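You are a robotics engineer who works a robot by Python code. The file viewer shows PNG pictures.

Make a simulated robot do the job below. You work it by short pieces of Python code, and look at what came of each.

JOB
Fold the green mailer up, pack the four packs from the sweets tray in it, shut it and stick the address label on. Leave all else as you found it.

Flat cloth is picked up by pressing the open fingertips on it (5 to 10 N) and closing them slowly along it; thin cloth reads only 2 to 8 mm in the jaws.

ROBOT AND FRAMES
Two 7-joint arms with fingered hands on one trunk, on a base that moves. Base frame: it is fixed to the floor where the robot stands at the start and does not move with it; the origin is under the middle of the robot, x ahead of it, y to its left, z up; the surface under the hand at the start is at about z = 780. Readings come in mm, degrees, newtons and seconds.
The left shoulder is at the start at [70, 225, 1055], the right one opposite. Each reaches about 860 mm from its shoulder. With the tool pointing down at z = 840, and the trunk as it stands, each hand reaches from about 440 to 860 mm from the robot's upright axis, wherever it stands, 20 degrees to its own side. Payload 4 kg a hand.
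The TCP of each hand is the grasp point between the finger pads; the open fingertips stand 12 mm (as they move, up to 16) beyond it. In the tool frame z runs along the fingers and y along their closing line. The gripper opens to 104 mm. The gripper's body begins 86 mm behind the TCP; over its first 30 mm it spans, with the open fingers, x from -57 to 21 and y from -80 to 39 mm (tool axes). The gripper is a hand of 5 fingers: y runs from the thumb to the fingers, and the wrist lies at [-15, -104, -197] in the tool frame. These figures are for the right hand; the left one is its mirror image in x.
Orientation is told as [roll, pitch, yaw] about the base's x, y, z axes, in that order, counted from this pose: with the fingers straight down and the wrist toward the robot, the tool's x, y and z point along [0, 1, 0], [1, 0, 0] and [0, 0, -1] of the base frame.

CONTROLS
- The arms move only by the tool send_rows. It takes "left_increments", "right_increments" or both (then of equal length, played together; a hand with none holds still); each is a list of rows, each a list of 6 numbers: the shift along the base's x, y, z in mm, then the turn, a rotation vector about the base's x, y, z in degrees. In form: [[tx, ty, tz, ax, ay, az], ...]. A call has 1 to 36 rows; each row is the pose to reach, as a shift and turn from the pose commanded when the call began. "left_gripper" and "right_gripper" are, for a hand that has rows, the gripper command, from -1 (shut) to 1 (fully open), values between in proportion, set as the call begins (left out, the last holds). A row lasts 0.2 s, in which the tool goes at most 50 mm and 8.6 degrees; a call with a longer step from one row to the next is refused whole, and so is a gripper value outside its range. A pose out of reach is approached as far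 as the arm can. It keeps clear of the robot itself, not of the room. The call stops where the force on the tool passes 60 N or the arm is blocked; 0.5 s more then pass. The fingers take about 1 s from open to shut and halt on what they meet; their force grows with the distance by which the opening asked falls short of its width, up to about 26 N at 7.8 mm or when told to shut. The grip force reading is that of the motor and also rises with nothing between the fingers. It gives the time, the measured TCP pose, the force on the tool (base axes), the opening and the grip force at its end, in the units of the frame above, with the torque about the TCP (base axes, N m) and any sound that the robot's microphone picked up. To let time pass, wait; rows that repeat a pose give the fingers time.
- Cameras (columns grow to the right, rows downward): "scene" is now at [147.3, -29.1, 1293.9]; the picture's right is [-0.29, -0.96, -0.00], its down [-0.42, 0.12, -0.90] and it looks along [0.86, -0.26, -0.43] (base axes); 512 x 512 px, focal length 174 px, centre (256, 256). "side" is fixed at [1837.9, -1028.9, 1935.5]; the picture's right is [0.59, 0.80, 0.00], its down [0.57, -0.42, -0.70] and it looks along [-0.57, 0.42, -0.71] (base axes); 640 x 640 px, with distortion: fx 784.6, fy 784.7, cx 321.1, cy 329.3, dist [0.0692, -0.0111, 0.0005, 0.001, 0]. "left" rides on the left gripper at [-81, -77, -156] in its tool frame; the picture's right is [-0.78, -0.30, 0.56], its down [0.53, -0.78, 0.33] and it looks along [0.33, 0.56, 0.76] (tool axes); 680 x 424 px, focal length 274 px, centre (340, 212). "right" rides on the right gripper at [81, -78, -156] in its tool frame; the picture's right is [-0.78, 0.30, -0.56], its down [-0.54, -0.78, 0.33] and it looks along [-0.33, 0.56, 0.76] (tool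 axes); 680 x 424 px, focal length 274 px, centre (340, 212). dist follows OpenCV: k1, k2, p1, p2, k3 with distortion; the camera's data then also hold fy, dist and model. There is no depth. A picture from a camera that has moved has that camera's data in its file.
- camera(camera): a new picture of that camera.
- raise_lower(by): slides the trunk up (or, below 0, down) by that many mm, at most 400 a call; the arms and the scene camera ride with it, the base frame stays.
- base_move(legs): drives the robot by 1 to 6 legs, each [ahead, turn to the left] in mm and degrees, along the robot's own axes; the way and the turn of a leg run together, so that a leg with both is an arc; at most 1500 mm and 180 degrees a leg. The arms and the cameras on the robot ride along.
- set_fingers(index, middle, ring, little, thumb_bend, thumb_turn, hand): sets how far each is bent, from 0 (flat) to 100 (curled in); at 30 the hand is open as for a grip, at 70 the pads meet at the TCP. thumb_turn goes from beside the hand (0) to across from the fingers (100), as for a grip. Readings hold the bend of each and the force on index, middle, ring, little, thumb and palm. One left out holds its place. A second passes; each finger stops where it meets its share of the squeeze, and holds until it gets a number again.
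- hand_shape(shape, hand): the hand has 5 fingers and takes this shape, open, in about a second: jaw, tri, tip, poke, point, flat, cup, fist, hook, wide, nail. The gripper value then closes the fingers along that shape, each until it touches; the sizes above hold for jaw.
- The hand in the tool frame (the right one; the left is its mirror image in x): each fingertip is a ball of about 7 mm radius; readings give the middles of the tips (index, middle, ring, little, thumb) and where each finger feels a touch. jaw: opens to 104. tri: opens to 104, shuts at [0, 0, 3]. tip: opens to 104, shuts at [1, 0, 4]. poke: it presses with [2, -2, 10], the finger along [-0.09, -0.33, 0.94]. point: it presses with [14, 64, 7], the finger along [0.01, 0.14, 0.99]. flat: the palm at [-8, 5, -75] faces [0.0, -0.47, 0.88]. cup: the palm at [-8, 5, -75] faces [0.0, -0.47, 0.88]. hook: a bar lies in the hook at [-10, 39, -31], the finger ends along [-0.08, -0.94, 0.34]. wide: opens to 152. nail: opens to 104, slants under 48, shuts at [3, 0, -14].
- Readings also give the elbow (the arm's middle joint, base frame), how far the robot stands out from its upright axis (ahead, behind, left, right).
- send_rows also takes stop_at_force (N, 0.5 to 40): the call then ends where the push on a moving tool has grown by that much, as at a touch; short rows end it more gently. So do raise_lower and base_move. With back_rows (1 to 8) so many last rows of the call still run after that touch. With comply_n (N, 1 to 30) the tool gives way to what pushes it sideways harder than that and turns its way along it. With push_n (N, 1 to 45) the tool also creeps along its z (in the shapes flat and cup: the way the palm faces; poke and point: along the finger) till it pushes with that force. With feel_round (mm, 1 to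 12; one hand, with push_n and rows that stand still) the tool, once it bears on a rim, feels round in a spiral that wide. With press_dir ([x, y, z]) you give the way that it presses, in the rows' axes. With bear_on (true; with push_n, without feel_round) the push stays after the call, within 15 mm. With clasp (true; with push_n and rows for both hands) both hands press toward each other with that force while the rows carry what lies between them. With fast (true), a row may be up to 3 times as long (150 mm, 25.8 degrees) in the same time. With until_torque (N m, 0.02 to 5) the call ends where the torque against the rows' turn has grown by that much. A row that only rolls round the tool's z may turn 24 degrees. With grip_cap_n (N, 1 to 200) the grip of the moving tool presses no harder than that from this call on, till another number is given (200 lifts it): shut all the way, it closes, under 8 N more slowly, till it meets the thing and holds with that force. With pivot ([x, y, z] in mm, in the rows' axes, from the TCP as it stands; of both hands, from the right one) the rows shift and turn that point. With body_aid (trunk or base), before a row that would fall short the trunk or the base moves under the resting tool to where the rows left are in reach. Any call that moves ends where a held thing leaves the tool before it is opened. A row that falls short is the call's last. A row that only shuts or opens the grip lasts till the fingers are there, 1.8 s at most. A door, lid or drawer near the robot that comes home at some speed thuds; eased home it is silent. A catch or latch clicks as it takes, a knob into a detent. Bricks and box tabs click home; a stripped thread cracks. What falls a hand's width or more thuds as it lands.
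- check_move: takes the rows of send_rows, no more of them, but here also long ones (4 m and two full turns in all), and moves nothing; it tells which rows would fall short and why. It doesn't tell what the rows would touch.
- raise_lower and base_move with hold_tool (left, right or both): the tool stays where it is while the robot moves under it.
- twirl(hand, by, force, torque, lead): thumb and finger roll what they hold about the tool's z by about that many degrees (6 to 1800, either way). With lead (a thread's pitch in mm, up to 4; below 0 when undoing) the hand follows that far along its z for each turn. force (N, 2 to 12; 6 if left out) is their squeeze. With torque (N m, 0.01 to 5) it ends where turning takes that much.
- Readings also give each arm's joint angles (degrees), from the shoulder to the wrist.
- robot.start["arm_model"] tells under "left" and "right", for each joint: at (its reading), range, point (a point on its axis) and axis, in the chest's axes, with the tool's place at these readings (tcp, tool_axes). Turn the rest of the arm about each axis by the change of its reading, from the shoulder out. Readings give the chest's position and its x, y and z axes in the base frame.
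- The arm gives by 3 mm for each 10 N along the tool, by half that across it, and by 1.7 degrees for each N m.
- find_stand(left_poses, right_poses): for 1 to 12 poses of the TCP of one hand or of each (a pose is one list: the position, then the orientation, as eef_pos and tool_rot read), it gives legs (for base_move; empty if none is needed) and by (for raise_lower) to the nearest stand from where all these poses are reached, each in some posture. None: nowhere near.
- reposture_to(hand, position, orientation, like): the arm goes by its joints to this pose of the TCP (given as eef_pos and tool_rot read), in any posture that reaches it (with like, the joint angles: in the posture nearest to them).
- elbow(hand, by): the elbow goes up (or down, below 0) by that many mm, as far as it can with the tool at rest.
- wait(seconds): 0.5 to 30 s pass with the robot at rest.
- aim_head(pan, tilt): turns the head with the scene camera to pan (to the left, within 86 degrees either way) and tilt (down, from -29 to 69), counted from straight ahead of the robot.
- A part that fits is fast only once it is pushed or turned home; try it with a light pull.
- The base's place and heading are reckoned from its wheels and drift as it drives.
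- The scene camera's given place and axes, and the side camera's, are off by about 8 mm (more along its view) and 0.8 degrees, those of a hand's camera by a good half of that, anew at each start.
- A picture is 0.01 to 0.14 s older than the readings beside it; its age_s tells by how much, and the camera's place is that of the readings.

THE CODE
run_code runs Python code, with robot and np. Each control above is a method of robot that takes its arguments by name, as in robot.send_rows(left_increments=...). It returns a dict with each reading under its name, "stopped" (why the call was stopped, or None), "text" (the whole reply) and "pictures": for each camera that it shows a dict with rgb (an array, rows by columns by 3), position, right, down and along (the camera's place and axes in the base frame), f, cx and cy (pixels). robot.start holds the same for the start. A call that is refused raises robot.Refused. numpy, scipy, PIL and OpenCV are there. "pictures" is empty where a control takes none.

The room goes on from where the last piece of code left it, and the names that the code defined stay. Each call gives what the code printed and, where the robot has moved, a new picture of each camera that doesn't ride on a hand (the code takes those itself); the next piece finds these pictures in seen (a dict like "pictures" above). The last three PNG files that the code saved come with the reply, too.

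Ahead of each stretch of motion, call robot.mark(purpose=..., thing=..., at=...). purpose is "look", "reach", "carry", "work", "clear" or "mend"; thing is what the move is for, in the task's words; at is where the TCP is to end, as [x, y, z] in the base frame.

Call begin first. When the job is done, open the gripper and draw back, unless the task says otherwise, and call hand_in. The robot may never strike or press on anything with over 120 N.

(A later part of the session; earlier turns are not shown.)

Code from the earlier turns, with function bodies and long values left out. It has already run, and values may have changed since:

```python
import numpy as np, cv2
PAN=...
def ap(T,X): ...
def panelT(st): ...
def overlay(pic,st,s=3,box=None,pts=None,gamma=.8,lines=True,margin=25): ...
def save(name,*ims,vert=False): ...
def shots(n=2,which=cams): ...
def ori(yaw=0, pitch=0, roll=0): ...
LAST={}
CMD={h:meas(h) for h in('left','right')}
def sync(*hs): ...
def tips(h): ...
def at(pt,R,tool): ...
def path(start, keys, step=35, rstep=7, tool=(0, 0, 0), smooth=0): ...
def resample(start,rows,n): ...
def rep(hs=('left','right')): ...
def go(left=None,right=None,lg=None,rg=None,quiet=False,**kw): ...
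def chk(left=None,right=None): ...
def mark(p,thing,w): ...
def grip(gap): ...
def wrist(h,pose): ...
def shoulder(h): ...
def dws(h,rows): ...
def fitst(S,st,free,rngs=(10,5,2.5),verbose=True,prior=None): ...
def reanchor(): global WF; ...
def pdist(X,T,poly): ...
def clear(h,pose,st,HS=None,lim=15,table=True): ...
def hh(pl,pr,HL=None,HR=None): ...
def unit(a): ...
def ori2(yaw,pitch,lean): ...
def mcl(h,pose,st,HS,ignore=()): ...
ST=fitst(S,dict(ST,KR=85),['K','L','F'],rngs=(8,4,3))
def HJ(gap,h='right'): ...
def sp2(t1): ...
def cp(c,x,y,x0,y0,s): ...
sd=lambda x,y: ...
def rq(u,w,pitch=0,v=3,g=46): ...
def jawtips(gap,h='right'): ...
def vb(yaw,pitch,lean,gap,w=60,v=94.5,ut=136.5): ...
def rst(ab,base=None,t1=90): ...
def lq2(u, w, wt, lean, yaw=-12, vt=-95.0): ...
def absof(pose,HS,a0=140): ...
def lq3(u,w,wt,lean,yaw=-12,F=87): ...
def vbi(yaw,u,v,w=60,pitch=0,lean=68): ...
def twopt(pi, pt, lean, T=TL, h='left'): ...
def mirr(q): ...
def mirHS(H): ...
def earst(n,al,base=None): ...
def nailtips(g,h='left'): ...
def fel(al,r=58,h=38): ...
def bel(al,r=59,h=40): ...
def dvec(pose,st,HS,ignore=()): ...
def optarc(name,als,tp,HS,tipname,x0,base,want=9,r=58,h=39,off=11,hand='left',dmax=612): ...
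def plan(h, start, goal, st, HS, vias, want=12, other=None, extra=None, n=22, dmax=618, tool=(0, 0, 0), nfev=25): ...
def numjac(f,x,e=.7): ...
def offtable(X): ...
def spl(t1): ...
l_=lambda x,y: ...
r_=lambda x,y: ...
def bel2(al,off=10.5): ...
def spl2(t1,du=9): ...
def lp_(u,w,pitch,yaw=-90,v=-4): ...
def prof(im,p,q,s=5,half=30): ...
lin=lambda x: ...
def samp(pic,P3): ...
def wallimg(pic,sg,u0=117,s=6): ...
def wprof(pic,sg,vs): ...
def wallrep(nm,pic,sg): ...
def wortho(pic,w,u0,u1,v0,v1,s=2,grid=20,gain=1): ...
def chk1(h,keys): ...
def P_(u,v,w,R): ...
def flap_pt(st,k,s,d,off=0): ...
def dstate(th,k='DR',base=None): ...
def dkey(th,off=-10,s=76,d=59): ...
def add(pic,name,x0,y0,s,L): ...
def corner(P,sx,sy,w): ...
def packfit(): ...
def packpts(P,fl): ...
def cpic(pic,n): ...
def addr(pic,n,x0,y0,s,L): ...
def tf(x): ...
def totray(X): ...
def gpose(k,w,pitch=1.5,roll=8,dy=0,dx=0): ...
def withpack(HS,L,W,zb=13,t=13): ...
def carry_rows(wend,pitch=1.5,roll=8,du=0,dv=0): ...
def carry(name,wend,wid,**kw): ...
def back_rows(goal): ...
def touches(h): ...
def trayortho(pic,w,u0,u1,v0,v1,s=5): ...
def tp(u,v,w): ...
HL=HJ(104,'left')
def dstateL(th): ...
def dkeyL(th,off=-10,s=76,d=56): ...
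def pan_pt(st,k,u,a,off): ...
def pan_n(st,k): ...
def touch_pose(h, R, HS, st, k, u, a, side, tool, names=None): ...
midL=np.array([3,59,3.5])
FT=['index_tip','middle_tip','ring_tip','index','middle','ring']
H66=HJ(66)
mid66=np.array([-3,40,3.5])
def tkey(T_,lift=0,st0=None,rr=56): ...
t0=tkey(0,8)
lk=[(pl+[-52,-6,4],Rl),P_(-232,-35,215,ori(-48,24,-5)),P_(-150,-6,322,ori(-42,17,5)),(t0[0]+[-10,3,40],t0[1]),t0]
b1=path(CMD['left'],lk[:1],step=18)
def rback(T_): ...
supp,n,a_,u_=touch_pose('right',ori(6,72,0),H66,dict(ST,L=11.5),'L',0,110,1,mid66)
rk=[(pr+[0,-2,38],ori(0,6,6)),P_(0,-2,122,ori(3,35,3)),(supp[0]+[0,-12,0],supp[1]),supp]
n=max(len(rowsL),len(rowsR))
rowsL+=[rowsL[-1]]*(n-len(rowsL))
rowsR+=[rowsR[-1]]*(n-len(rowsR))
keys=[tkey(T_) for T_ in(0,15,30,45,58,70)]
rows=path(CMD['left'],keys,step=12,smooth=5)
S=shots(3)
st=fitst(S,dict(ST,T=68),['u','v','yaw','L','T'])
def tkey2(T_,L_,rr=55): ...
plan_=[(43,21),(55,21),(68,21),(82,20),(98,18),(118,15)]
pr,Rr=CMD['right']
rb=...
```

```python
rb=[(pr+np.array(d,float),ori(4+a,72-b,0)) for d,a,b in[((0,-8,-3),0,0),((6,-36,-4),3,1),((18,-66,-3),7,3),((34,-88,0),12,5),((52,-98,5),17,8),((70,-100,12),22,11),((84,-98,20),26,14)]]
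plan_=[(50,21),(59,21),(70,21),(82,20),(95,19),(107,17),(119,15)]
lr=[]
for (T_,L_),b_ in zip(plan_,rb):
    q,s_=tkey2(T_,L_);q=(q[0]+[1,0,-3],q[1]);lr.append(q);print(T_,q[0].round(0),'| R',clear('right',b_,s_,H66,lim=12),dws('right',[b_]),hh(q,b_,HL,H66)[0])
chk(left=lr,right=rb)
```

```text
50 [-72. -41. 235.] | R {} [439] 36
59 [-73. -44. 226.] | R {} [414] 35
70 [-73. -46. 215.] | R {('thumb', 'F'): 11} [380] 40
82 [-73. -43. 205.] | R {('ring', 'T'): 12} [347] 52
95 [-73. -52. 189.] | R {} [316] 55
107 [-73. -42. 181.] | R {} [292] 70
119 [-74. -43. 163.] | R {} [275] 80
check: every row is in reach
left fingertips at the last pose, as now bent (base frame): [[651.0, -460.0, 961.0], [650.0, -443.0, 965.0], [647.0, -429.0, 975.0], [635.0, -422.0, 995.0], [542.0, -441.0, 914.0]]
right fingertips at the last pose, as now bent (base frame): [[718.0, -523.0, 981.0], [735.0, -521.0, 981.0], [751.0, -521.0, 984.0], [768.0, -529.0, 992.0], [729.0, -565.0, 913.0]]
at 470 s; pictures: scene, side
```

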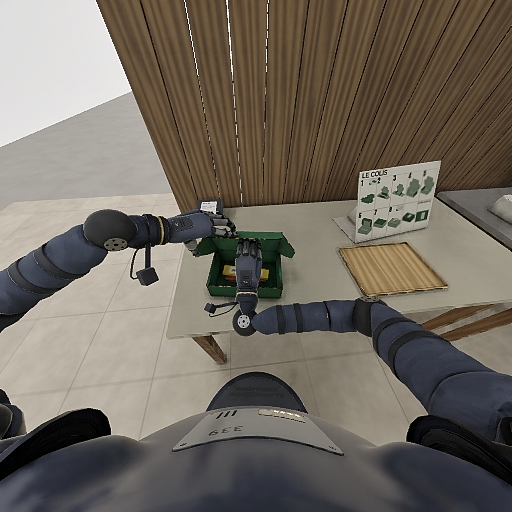

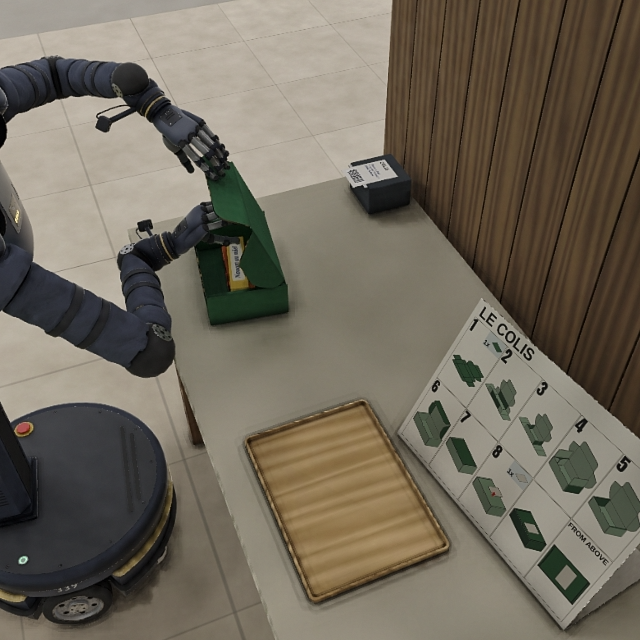

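```python
lr=[(np.array([q[0][0],v,w]),q[1]) for q,v,w in zip(lr,(-40,-41,-42,-42,-42,-42,-42),(235,226,215,203,190,177,164))]
mark('work','fold the tuck flap of the mailer lid',lr[4][0])
r=go(left=lr[:5],right=rb[:5],lg=1,rg=grip(66))
S=shots(3)
st=fitst(S,dict(ST,T=90),['u','v','yaw','L','T','DL','DR'],rngs=(14,8,4,2.5))
save('a.png',overlay(S['side'],st,700),overlay(S['scene'],st,700))
save('b.png',overlay(S['left'],st,1.4,[0,0,680,424]),overlay(S['right'],st,1.4,[0,0,680,424]))
```

```text
t 471.9 stopped: None
  ! left_touch: [[-6.8, 56.6, 7.8], [15.2, 64.6, 10.3], -, -, -]
  ! left joints allow a turn about the tool's z of: [250.0, -120.0]
  ! right joints allow a turn about the tool's z of: [120.0, -170.0]
  left tcp [-73.5 -42.6 190.5] err [-0.3 -0.6  0.5] 0.5 F [-0.2 -1.7  5.9] gap 97.7 fing [0.9, 4.9, 0.0, 0.0, 0.1, 0.0] q [38, 64, -47, 131, 65, -34, -16]
  right tcp [ 52.6 -82.8 152.3] err [ 0.5  2.3 -0.2] 0.3 F [-0.1  0.4 -0.5] gap 67.2 fing [0.1, 0.0, 0.1, 0.1, 0.0, 0.1] q [49, 34, -107, 128, -64, -84, 98]
{'side': 80, 'scene': 129, 'left': 51, 'right': 71} med 0.44 {'u': (-0.2, 0.2), 'v': (-0.2, 0.3), 'yaw': (-0.2, 0.1), 'L': (21.6, 0.2), 'T': (87.7, 1.3), 'DL': (49.9, 1.1), 'DR': (44.5, 1.0)}
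at 472 s; pictures: scene, side, a.png, b.png
```

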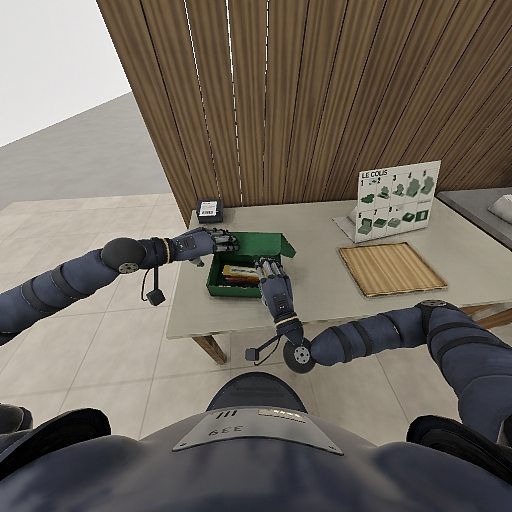

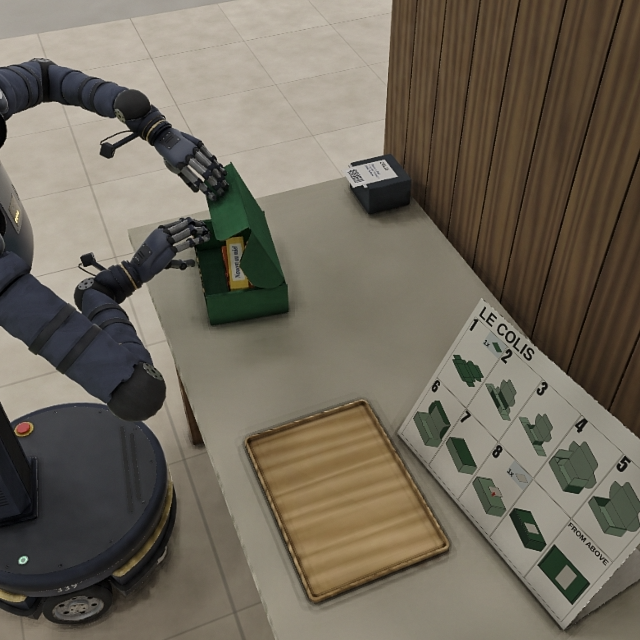

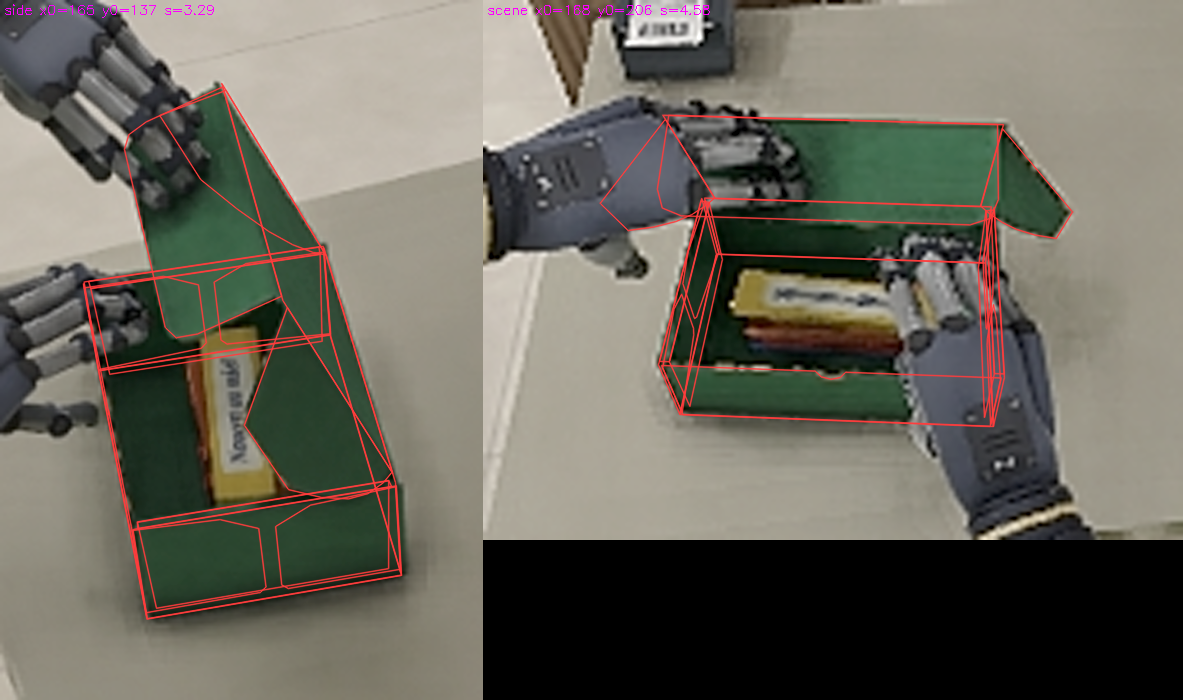

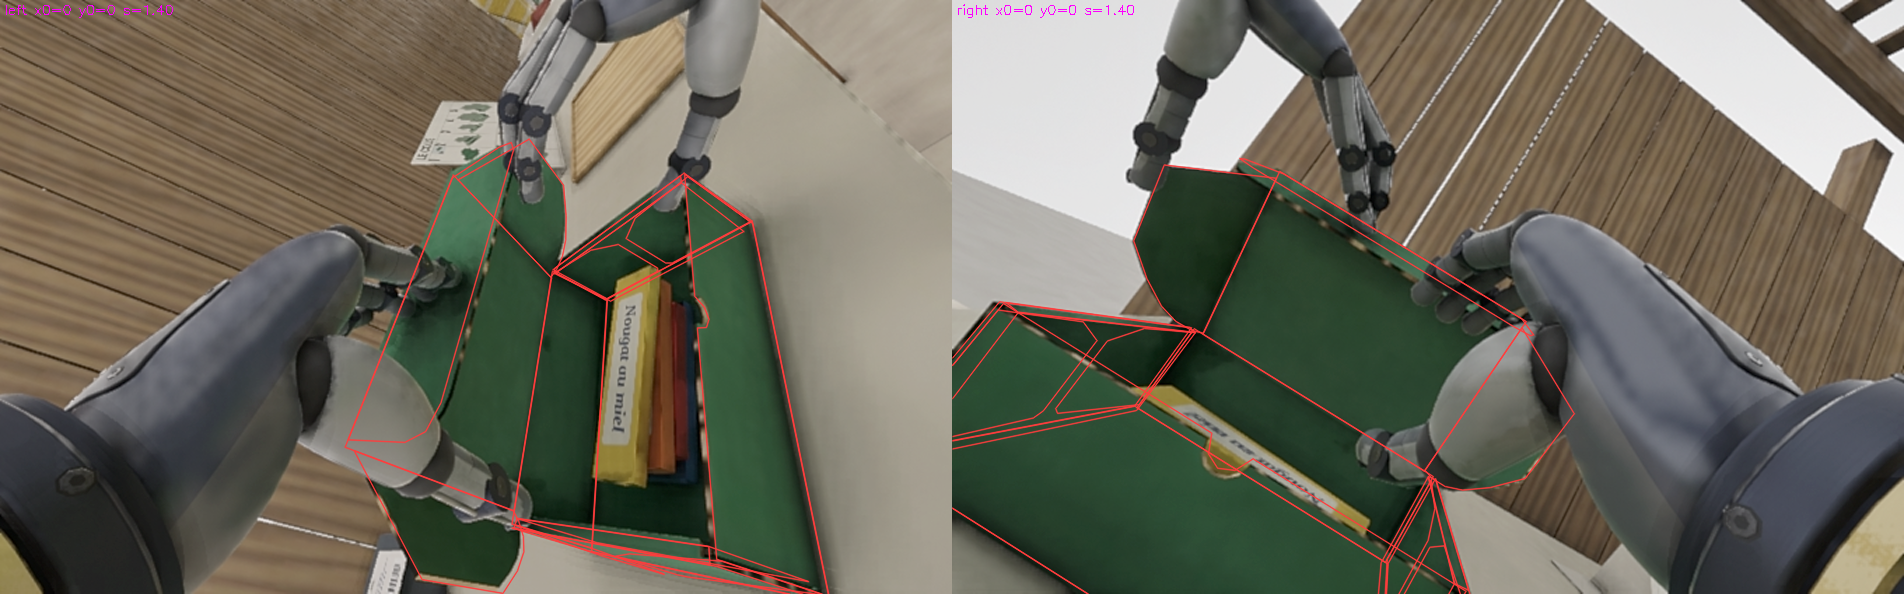

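```python
ST.update(L=21.6,T=90,DL=49,DR=46);sync()
print([(i,ap(np.linalg.inv(panelT(ST)['T']),t).round(1)) for i,t in touches('left')])
ks=[]
for T_,L_ in[(100,21),(111,20),(122,18.5)]:
    q,s_=tkey2(T_,L_,rr=50);q=(q[0]+[0,0,-3],q[1]);ks.append(q);print(q[0].round(0),clear('left',q,s_,HL,lim=9))
ks=[(np.array([-73,v,q[0][2]]),q[1]) for q,v in zip(ks,(-42,-42,-41))]
mark('work','fold the tuck flap of the mailer lid',ks[-1][0])
r=go(left=ks,right=[rb[5],rb[6],rb[6]],lg=1,rg=grip(66))
S=shots(3)
st=fitst(S,dict(ST,T=118,L=19),['u','v','yaw','L','T','DL','DR'],rngs=(14,8,4,2.5))
save('a.png',overlay(S['side'],st,700),overlay(S['scene'],st,700))
save('b.png',overlay(S['left'],st,1.4,[0,0,680,424]),overlay(S['right'],st,1.4,[0,0,680,424]))
```

```text
[(0, array([-19.8, 374.8,   1.7])), (1, array([-22.1, 351.4,   1.3]))]
[-74. -50. 183.] {('middle_tip', 'T'): -3, ('ring_tip', 'T'): -1, ('index_tip', 'T'): 1}
[-75. -55. 165.] {('middle_tip', 'T'): -2, ('ring_tip', 'T'): -2, ('index_tip', 'T'): 7}
[-75. -45. 159.] {('ring_tip', 'T'): -2, ('middle_tip', 'T'): 1}
t 473.5 stopped: None
  ! left_touch: [-, -, [32.9, 66.6, 5.0], -, -]
  ! left joints allow a turn about the tool's z of: [250.0, -120.0]
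  ! right joints allow a turn about the tool's z of: [120.0, -110.0]
  left tcp [-72.5 -42.  156.4] err [ 0.5 -1.  -2.3] 0.8 F [-0.9 -0.7  3. ] gap 93.5 fing [0.0, 0.1, 3.1, 0.0, 0.0, 0.1] q [34, 64, -50, 128, 63, -27, -22]
  right tcp [ 83.3 -86.4 169. ] err [-0.7 -1.3  1.5] 0.5 F [-0.3 -0.9 -0.3] gap 67.1 fing [0.0, 0.0, 0.1, 0.0, 0.0, 0.0] q [57, 48, -109, 137, -56, -71, 102]
{'side': 90, 'scene': 114, 'left': 89, 'right': 77} med 0.55 {'u': (0.7, 0.3), 'v': (-0.4, 0.3), 'yaw': (-0.1, 0.1), 'L': (14.9, 0.2), 'T': (121.0, 1.3), 'DL': (49.3, 0.5), 'DR': (45.4, 1.4)}
at 477 s; pictures: scene, side, a.png, b.png
```

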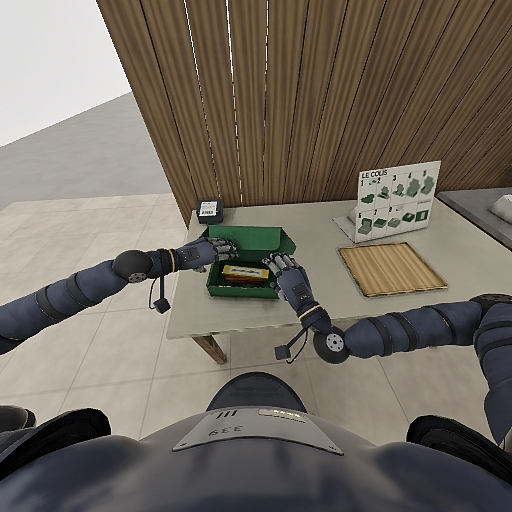

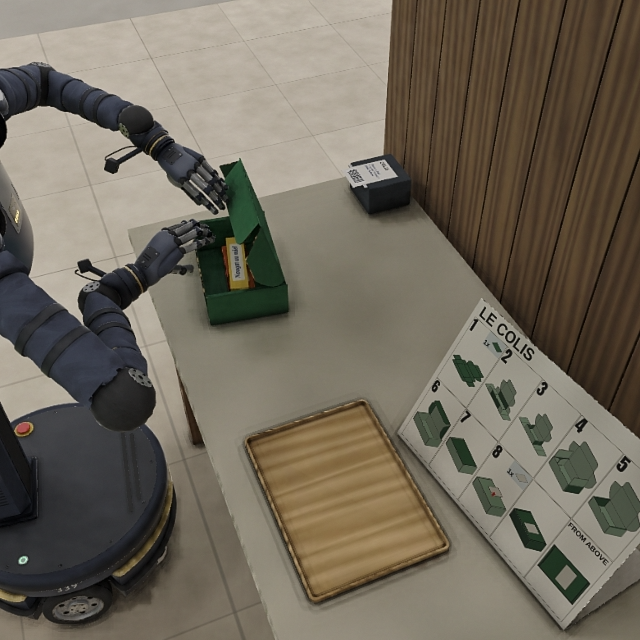

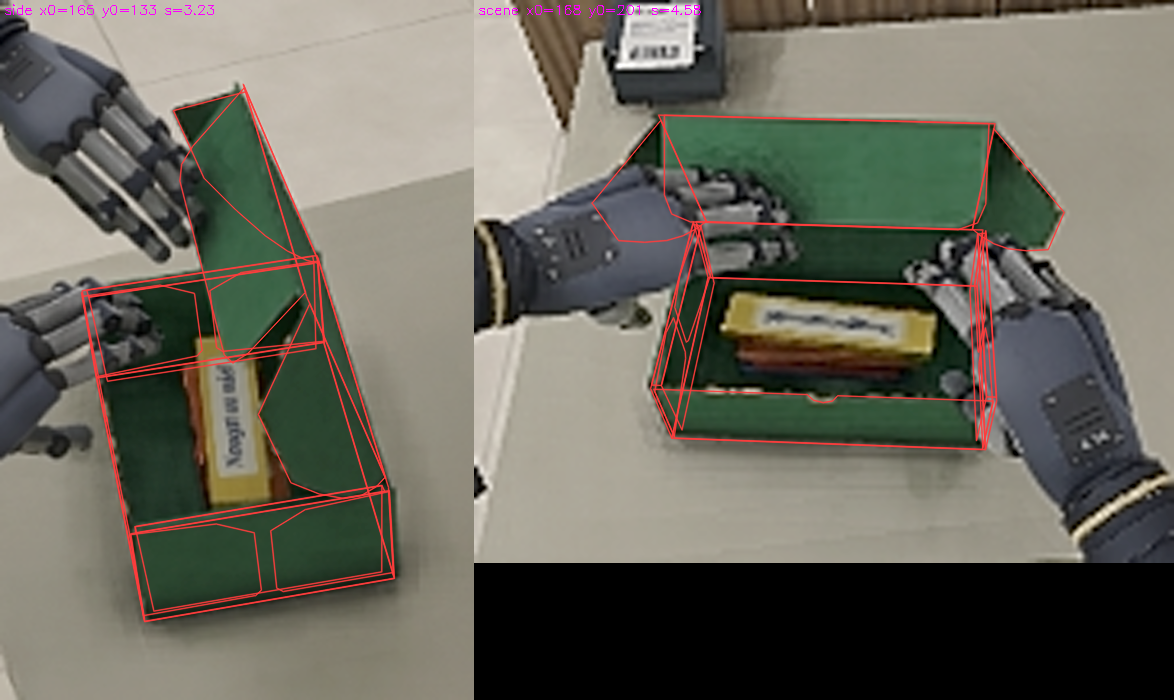

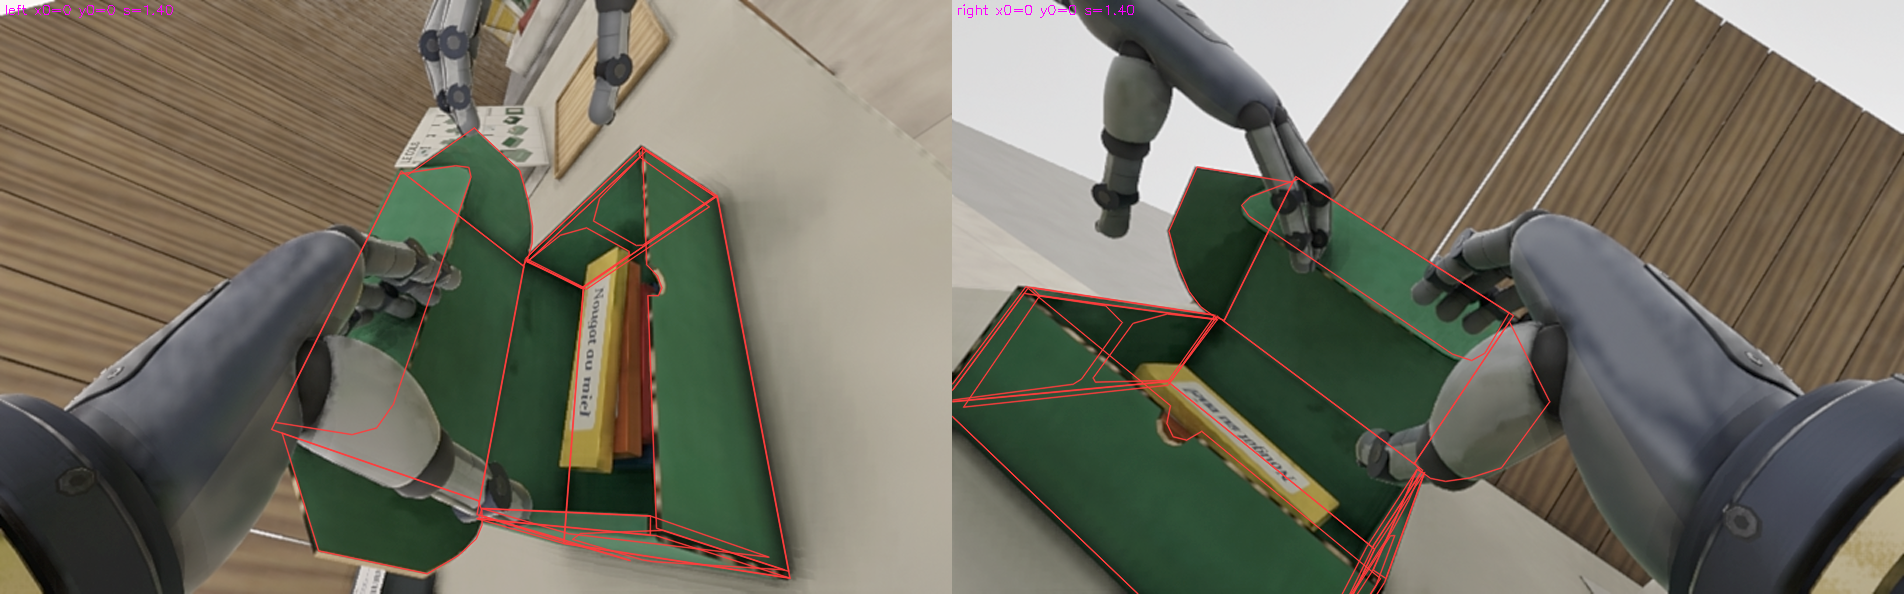

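```python
ST.update(u=.3,v=-.3,yaw=0,K=90,L=14,T=64,DL=49,DR=46)
from scipy.optimize import minimize
def lidT(L_,st=None):return panelT(dict(ST if st is None else st,L=L_))['L']
def lid2w(L_,pose,st=None):T=lidT(L_,st);return (ap(T,pose[0]),T[:3,:3]@pose[1])
def w2lid(L_,pose,st=None):T=np.linalg.inv(lidT(L_,st));return (ap(T,pose[0]),T[:3,:3]@pose[1])
def gripeval(x,G,verbose=False):
    HS=HJ(G);N,C,r=HS;tp=jawtips(G)
    R=ori2(*x[:3]);st=dict(ST,L=16,DR=92,DL=92)
    q=at(flap_pt(st,'DR',x[3],x[4],-9.3),R,tp[4]);ql=w2lid(16,q);c=0
    X=ql[0]+C@ql[1].T;fing=np.isin(N,['index_tip','middle_tip','ring_tip'])
    dl=pdist(X,np.eye(4),PAN['L'][3])-r;i=np.where(fing,dl,99).argmin()
    c+=(dl[i]-1)**2+max(0,X[i,0]-98)**2*.3+max(0,X[i,1]-160-140)**2*.3+max(0,118-(X[i,1]-160))**2*.1+max(0,X[i,2])**2
    for L_ in(16,56):
        s2=dict(st,L=L_);qq=lid2w(L_,ql)
        d=dvec(qq,s2,HS,ignore=[('thumb_tip','DR'),('index_tip','L'),('middle_tip','L'),('ring_tip','L')]);c+=(np.maximum(0,7-d)**2).sum()*.3
        W_=wrist('right',qq);sh=shoulder('right');dd=np.linalg.norm(W_-sh);c+=max(0,300-dd)**2*.02+max(0,dd-560)**2*.02
        ax=unit(qq[0]-W_);fa=unit(W_-(sh+np.array([130,110,-170.])));bend=np.degrees(np.arccos(ax@fa));c+=max(0,bend-55)**2*.03
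        if verbose:print(L_,qq[0].round(0),'dws',int(dd),'bend',int(bend),clear('right',qq,s2,HS,lim=9))
    d=pdist(q[0]+C@q[1].T,panelT(st)['DR'],PAN['DR'][3])-r;c+=(np.maximum(0,-.5-d)**2).sum()
    c+=(x[4]-43)**2*.05+(x[3]-100)**2*.01
    if verbose:print('finger',N[i],(X[i]-[0,160,0]).round(1),round(dl[i],1))
    return (c,ql) if verbose else c
for G in(46,54,62):
    s=minimize(gripeval,[24,5,45,100,43],args=(G,),method='Nelder-Mead',options=dict(maxfev=350,initial_simplex=np.array([24,5,45,100,43.])+np.vstack([np.zeros(5),np.diag([12,12,12,10,5])])))
    print(G,s.x.round(1),round(s.fun,1));gripeval(s.x,G,True)
```

```text
46 [ 35.6  32.4  25.  100.7  42.5] 0.5
16 [114.  38. 183.] dws 369 bend 43 {('thumb_tip', 'DR'): -1, ('index_tip', 'L'): 1, ('middle_tip', 'L'): 8, ('index', 'L'): 9}
56 [114. -18. 131.] dws 375 bend 27 {('thumb_tip', 'DR'): -1, ('index_tip', 'L'): 1, ('middle_tip', 'L'): 8, ('index', 'L'): 9}
finger index_tip [ 98.  117.9 -11. ] 1.0
54 [ 41.2  28.3  13.8 100.   43. ] 0.5
16 [106.  38. 183.] dws 375 bend 52 {('thumb_tip', 'DR'): -1, ('index_tip', 'L'): 1, ('index', 'L'): 7, ('index', 'T'): 7}
56 [106. -18. 131.] dws 353 bend 13 {('thumb_tip', 'DR'): -1, ('index_tip', 'L'): 1, ('index', 'L'): 7, ('index', 'T'): 7}
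finger index_tip [ 82.8 118.1 -11. ] 1.0
62 [51.  31.2 16.9 99.1 43.8] 0.6
16 [101.  37. 185.] dws 402 bend 56 {('thumb_tip', 'DR'): -1, ('index_tip', 'L'): 1, ('index', 'L'): 7, ('index', 'T'): 8}
56 [101. -19. 132.] dws 367 bend 18 {('thumb_tip', 'DR'): -1, ('index_tip', 'L'): 1, ('index', 'L'): 7, ('index', 'T'): 8}
finger index_tip [ 73.7 123.9 -11.1] 1.1
at 477 s; pictures: none, as the robot has not moved
```

```python
G=54;HG=HJ(G);HGL=HJ(G,'left')
Rg=ori2(41,28,14);st95=dict(ST,L=16,DR=95,DL=95)
qR=at(flap_pt(st95,'DR',100,43,-10.3),Rg,jawtips(G)[4]);QR=w2lid(16,qR)
Mx=np.diag([-1,1,1.]);QL=(Mx@QR[0],Mx@QR[1]@Mx)
print(clear('right',qR,st95,HG,lim=10),clear('left',lid2w(16,QL),st95,HGL,lim=10))
def cg(h,L_=16,du=0,back=0,ds=0,st=None):
    Q=QR if h=='right' else QL;sg=1 if h=='right' else -1
    return lid2w(L_,(Q[0]+[sg*du,ds,-back],Q[1]),st)
sync()
pl,Rl=CMD['left'];pr,Rr=CMD['right']
preL,preR=cg('left',du=48,back=14),cg('right',du=48,back=14)
l1=path(CMD['left'],[(pl+[-8,-10,36],Rl)],step=13)
rowsL=l1+path(l1[-1],[P_(-150,-75,225,ori(-56,28,10)),P_(-235,-15,215,ori2(-46,28,-8)),(preL[0]+[-48,6,6],preL[1]),preL],step=32,smooth=14)
rowsR=path(CMD['right'],[P_(190,-70,185,ori(36,42,4)),P_(238,-5,192,ori2(40,30,12)),(preR[0]+[48,6,6],preR[1]),preR],step=24,smooth=14)
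n=max(len(rowsL),len(rowsR));print(len(rowsL),len(rowsR));rowsR=resample(CMD['right'],rowsR,n);rowsL=resample(CMD['left'],rowsL,n)
for a_,b_ in zip(rowsL,rowsR):print(a_[0].round(0),mcl('left',a_,ST,HGL),dws('left',[a_]),b_[0].round(0),mcl('right',b_,ST,HG),dws('right',[b_]))
chk(left=rowsL+[cg('left',L_) for L_ in(16,30,45,58,70)],right=rowsR+[cg('right',L_) for L_ in(16,30,45,58,58)])
```

```text
{('thumb_tip', 'DR'): 0, ('index_tip', 'L'): 1, ('index', 'L'): 7, ('index', 'T'): 7} {('thumb_tip', 'DL'): 0, ('index_tip', 'L'): 1, ('index', 'L'): 7, ('index', 'T'): 7}
13 13
[-75. -45. 168.] (-10.2, 'little', 'T') [309] [106. -83. 172.] (36.0, 'ring', 'T') [259]
[-78. -49. 180.] (-7.7, 'little', 'T') [303] [129. -79. 176.] (42.3, 'middle', 'T') [250]
[-80. -52. 192.] (-6.7, 'little_tip', 'T') [297] [152. -76. 179.] (36.1, 'ring_tip', 'DR') [246]
[-107.  -61.  205.] (-6.5, 'little_tip', 'T') [293] [175. -72. 183.] (36.2, 'ring_tip', 'DR') [247]
[-134.  -70.  217.] (6.2, 'ring', 'T') [293] [195. -62. 186.] (35.5, 'middle_tip', 'DR') [259]
[-162.  -67.  224.] (28.7, 'middle', 'T') [309] [209. -44. 188.] (29.5, 'index_tip', 'DR') [282]
[-186.  -49.  221.] (38.5, 'middle_tip', 'DL') [338] [223. -25. 190.] (31.8, 'index_tip', 'DR') [309]
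[-211.  -32.  218.] (39.0, 'index_tip', 'DL') [368] [234.  -5. 192.] (43.0, 'index_tip', 'DR') [339]
[-231.  -10.  213.] (48.5, 'index_tip', 'DL') [399] [225.  16. 192.] (45.6, 'index_tip', 'DR') [360]
[-220.   17.  205.] (46.6, 'index_tip', 'DL') [416] [213.  36. 193.] (50.2, 'index_tip', 'DR') [378]
[-207.   43.  197.] (52.4, 'index_tip', 'DL') [433] [199.  54. 192.] (45.4, 'thumb_tip', 'DR') [395]
[-182.   55.  191.] (35.2, 'thumb_tip', 'DL') [433] [176.  54. 190.] (25.0, 'thumb_tip', 'DR') [392]
[-152.   51.  187.] (8.9, 'thumb_tip', 'DL') [420] [153.  51. 187.] (5.6, 'thumb_tip', 'DR') [388]
check: every row is in reach
left fingertips at the last pose, as now bent (base frame): [[607.0, -430.0, 931.0], [601.0, -416.0, 938.0], [591.0, -404.0, 946.0], [568.0, -402.0, 955.0], [546.0, -411.0, 832.0]]
right fingertips at the last pose, as now bent (base frame): [[750.0, -477.0, 937.0], [766.0, -472.0, 942.0], [781.0, -470.0, 948.0], [797.0, -475.0, 960.0], [785.0, -509.0, 872.0]]
at 479 s; pictures: scene, side
```

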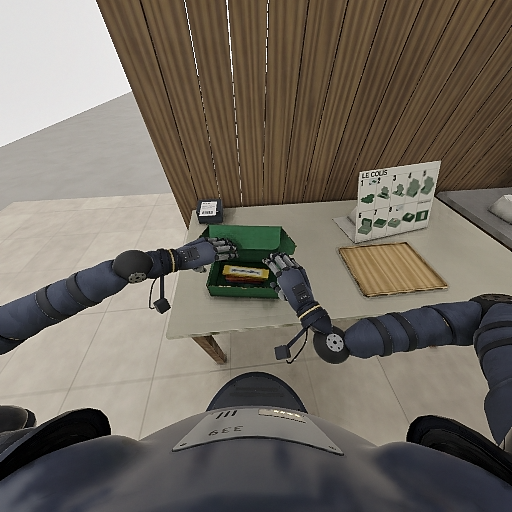

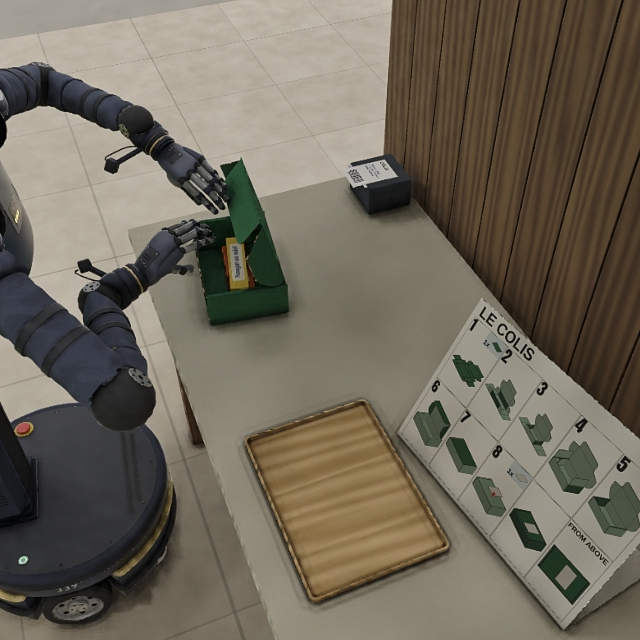

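```python
mark('reach','corners of the mailer lid',preR[0])
go(left=rowsL[:4],right=rowsR[:4],lg=1,rg=grip(G),quiet=True)
r=go(left=rowsL[4:],right=rowsR[4:],lg=grip(G),rg=grip(G))
print(LAST['left_fingertips'],LAST['right_fingertips'])
S=shots(4)
st=fitst(S,ST,['u','v','yaw','L','T','DL','DR'],rngs=(14,8,4,2.5))
save('a.png',overlay(S['side'],st,700),overlay(S['scene'],st,700))
save('b.png',overlay(S['left'],st,1.4,[0,0,680,424]),overlay(S['right'],st,1.4,[0,0,680,424]))
```

```text
t 483.5 stopped: None
  ! left joints allow a turn about the tool's z of: [160.0, 0.0]
  ! right joints allow a turn about the tool's z of: [140.0, -360.0]
  left tcp [-152.6   52.6  185.6] err [-0.5  1.7 -1.4] 0.5 F [-0.1 -0.3  0.5] gap 54.1 fing [0.0, 0.0, 0.0, 0.0, 0.1, 0.0] q [48, 64, -52, 105, 100, -31, -13]
  right tcp [153.4  52.2 186.3] err [ 0.7  1.3 -0.7] 0.2 F [-0.1  0.6  0.2] gap 54.0 fing [0.1, 0.0, 0.0, 0.0, 0.1, 0.0] q [102, 56, -121, 113, 15, -9, 93]
[[-6.3, 34.1, 3.2], [11.1, 35.1, 3.6], [27.7, 35.2, 0.2], [42.3, 37.3, -12.6], [-0.1, -35.0, 2.7]] [[6.1, 33.6, 4.0], [-10.8, 33.6, 4.1], [-27.3, 35.9, -0.2], [-42.3, 37.2, -11.8], [-0.4, -35.5, 3.0]]
{'side': 103, 'scene': 139, 'left': 81, 'right': 73} med 0.49 {'u': (-1.1, 0.3), 'v': (-0.2, 0.5), 'yaw': (-0.3, 0.2), 'L': (11.3, 0.2), 'T': (73.0, 0.7), 'DL': (49.6, 0.4), 'DR': (43.4, 1.0)}
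at 484 s; pictures: scene, side, a.png, b.png
```

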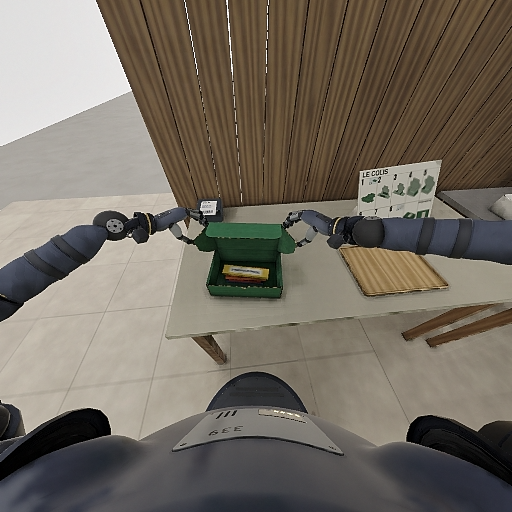

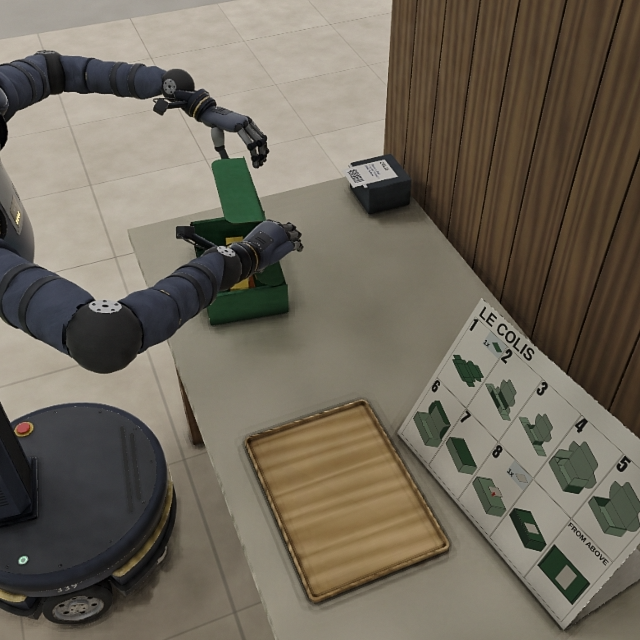

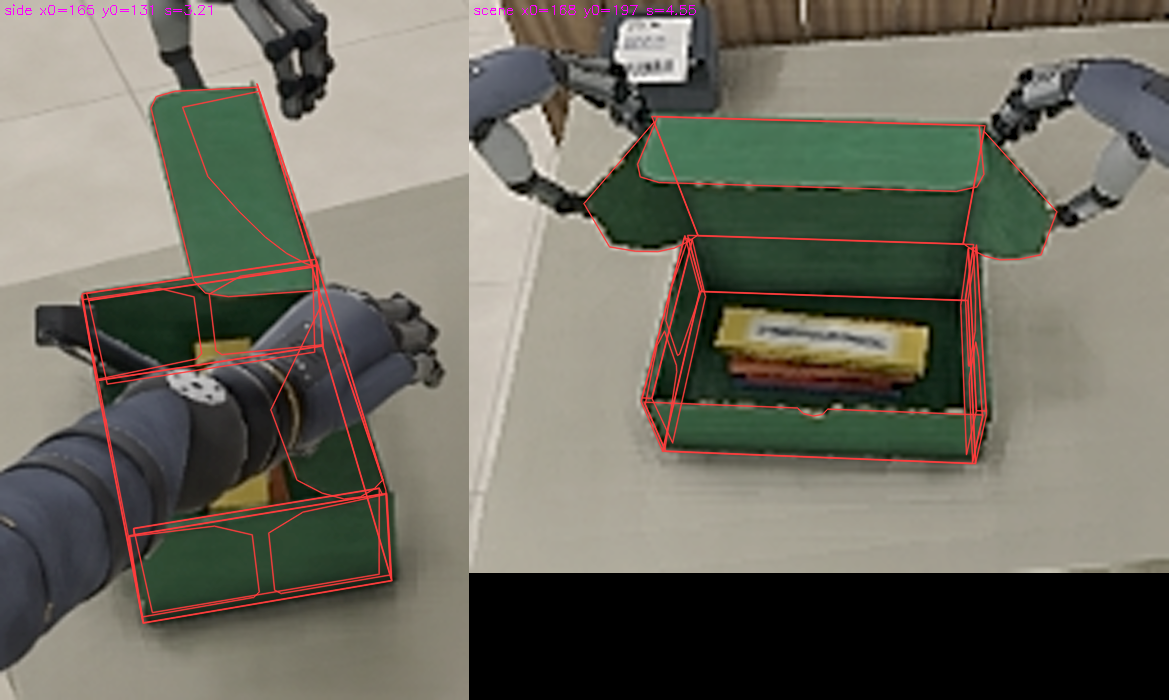

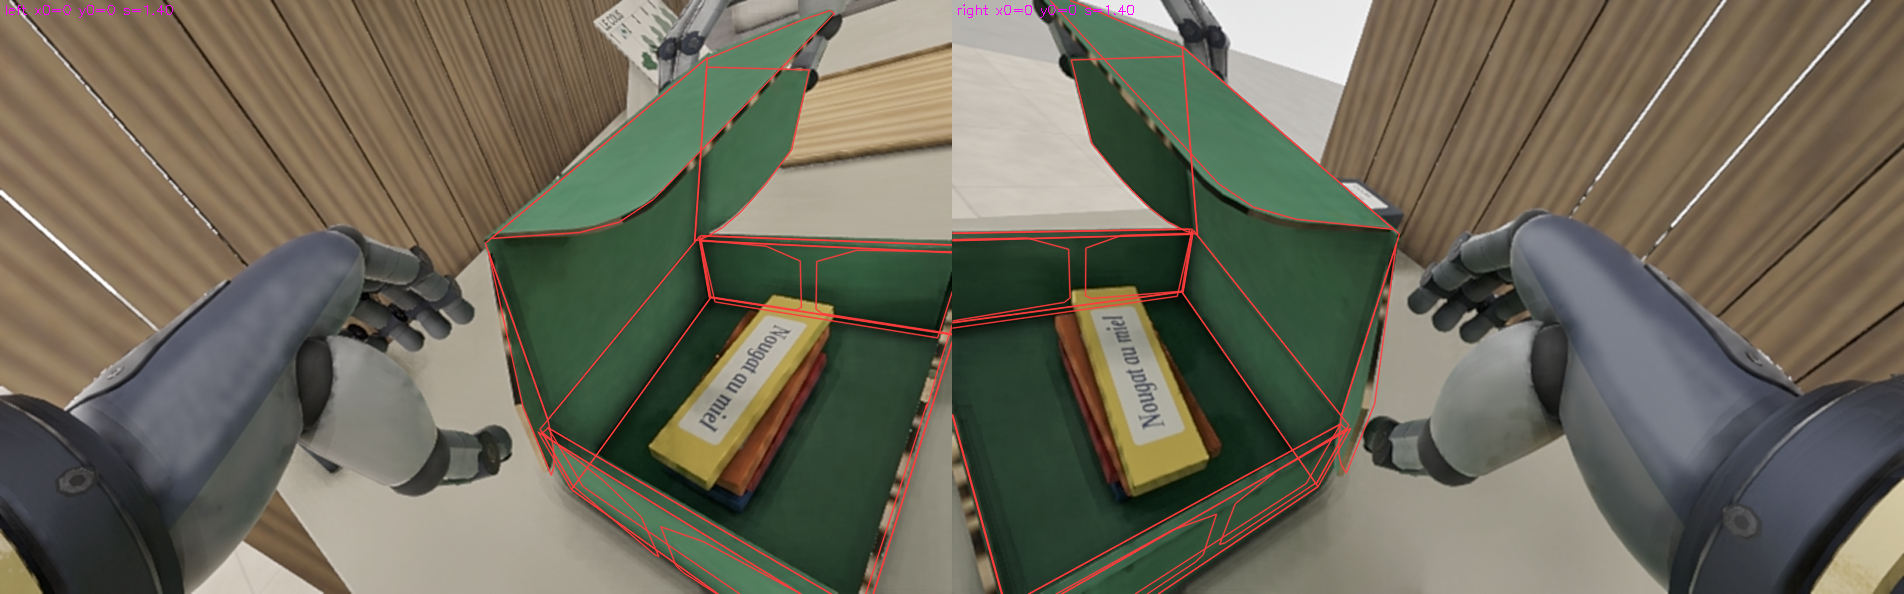

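```python
ST.update(u=-.4,v=-.2,yaw=-.2,L=11.3,T=73,DL=49.6,DR=45)
sync()
offs=[(38,7),(28,6),(18,4),(9,2),(3,0),(0,0)]
rl=[cg('left',13,*o) for o in offs];rr_=[cg('right',13,*o) for o in offs]
mark('work','fold both dust flaps of the mailer lid in',rr_[-1][0])
r=go(left=rl,right=rr_,lg=grip(G),rg=grip(G))
S=shots(4)
st=fitst(S,dict(ST,DL=94,DR=94,L=14),['u','v','yaw','L','T','DL','DR'],rngs=(10,5,2.5))
Ti=np.linalg.inv(panelT(st)['L'])
for h in('left','right'):print(h,(ap(Ti,tips(h))-[0,160,0]).round(1)[[0,1,4]])
save('a.png',overlay(S['side'],st,700),overlay(S['scene'],st,700))
save('b.png',overlay(S['left'],st,2.3,[260,0,680,424]),overlay(S['right'],st,2.3,[0,0,420,424]))
```

```text
t 485.2 stopped: None
  ! left_touch: [-, -, -, -, [-3.6, -33.0, 6.2]]
  ! right_touch: [-, -, -, -, [3.2, -31.2, 6.7]]
  ! left joints allow a turn about the tool's z of: [170.0, 0.0]
  ! right joints allow a turn about the tool's z of: [140.0, -360.0]
  left tcp [-106.    42.4  185.3] err [-1.4 -1.  -0. ] 0.2 F [-1.3 -0.5 -0.5] gap 54.4 fing [0.0, 0.1, 0.0, 0.1, 1.7, 0.0] q [52, 60, -56, 109, 86, -33, 4]
  right tcp [103.5  41.9 185.6] err [-0.6 -0.8  0.3] 0.3 F [2.  0.4 0.5] gap 53.8 fing [0.1, 0.0, 0.0, 0.1, 1.8, 0.0] q [102, 49, -119, 114, 19, -16, 95]
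{'side': 60, 'scene': 137, 'left': 98, 'right': 69} med 0.55 {'u': (-0.4, 0.2), 'v': (1.5, 0.4), 'yaw': (0.6, 0.1), 'L': (11.4, 0.2), 'T': (73.4, 0.7), 'DL': (89.1, 0.9), 'DR': (90.6, 1.2)}
left [[ -81.8  118.5   -5.7]
 [ -93.7  111.5  -16.4]
 [-123.    98.    47.6]]
right [[ 81.7 118.5  -3.5]
 [ 94.1 111.8 -12.8]
 [120.2  99.6  49.6]]
at 485 s; pictures: scene, side, a.png, b.png
```

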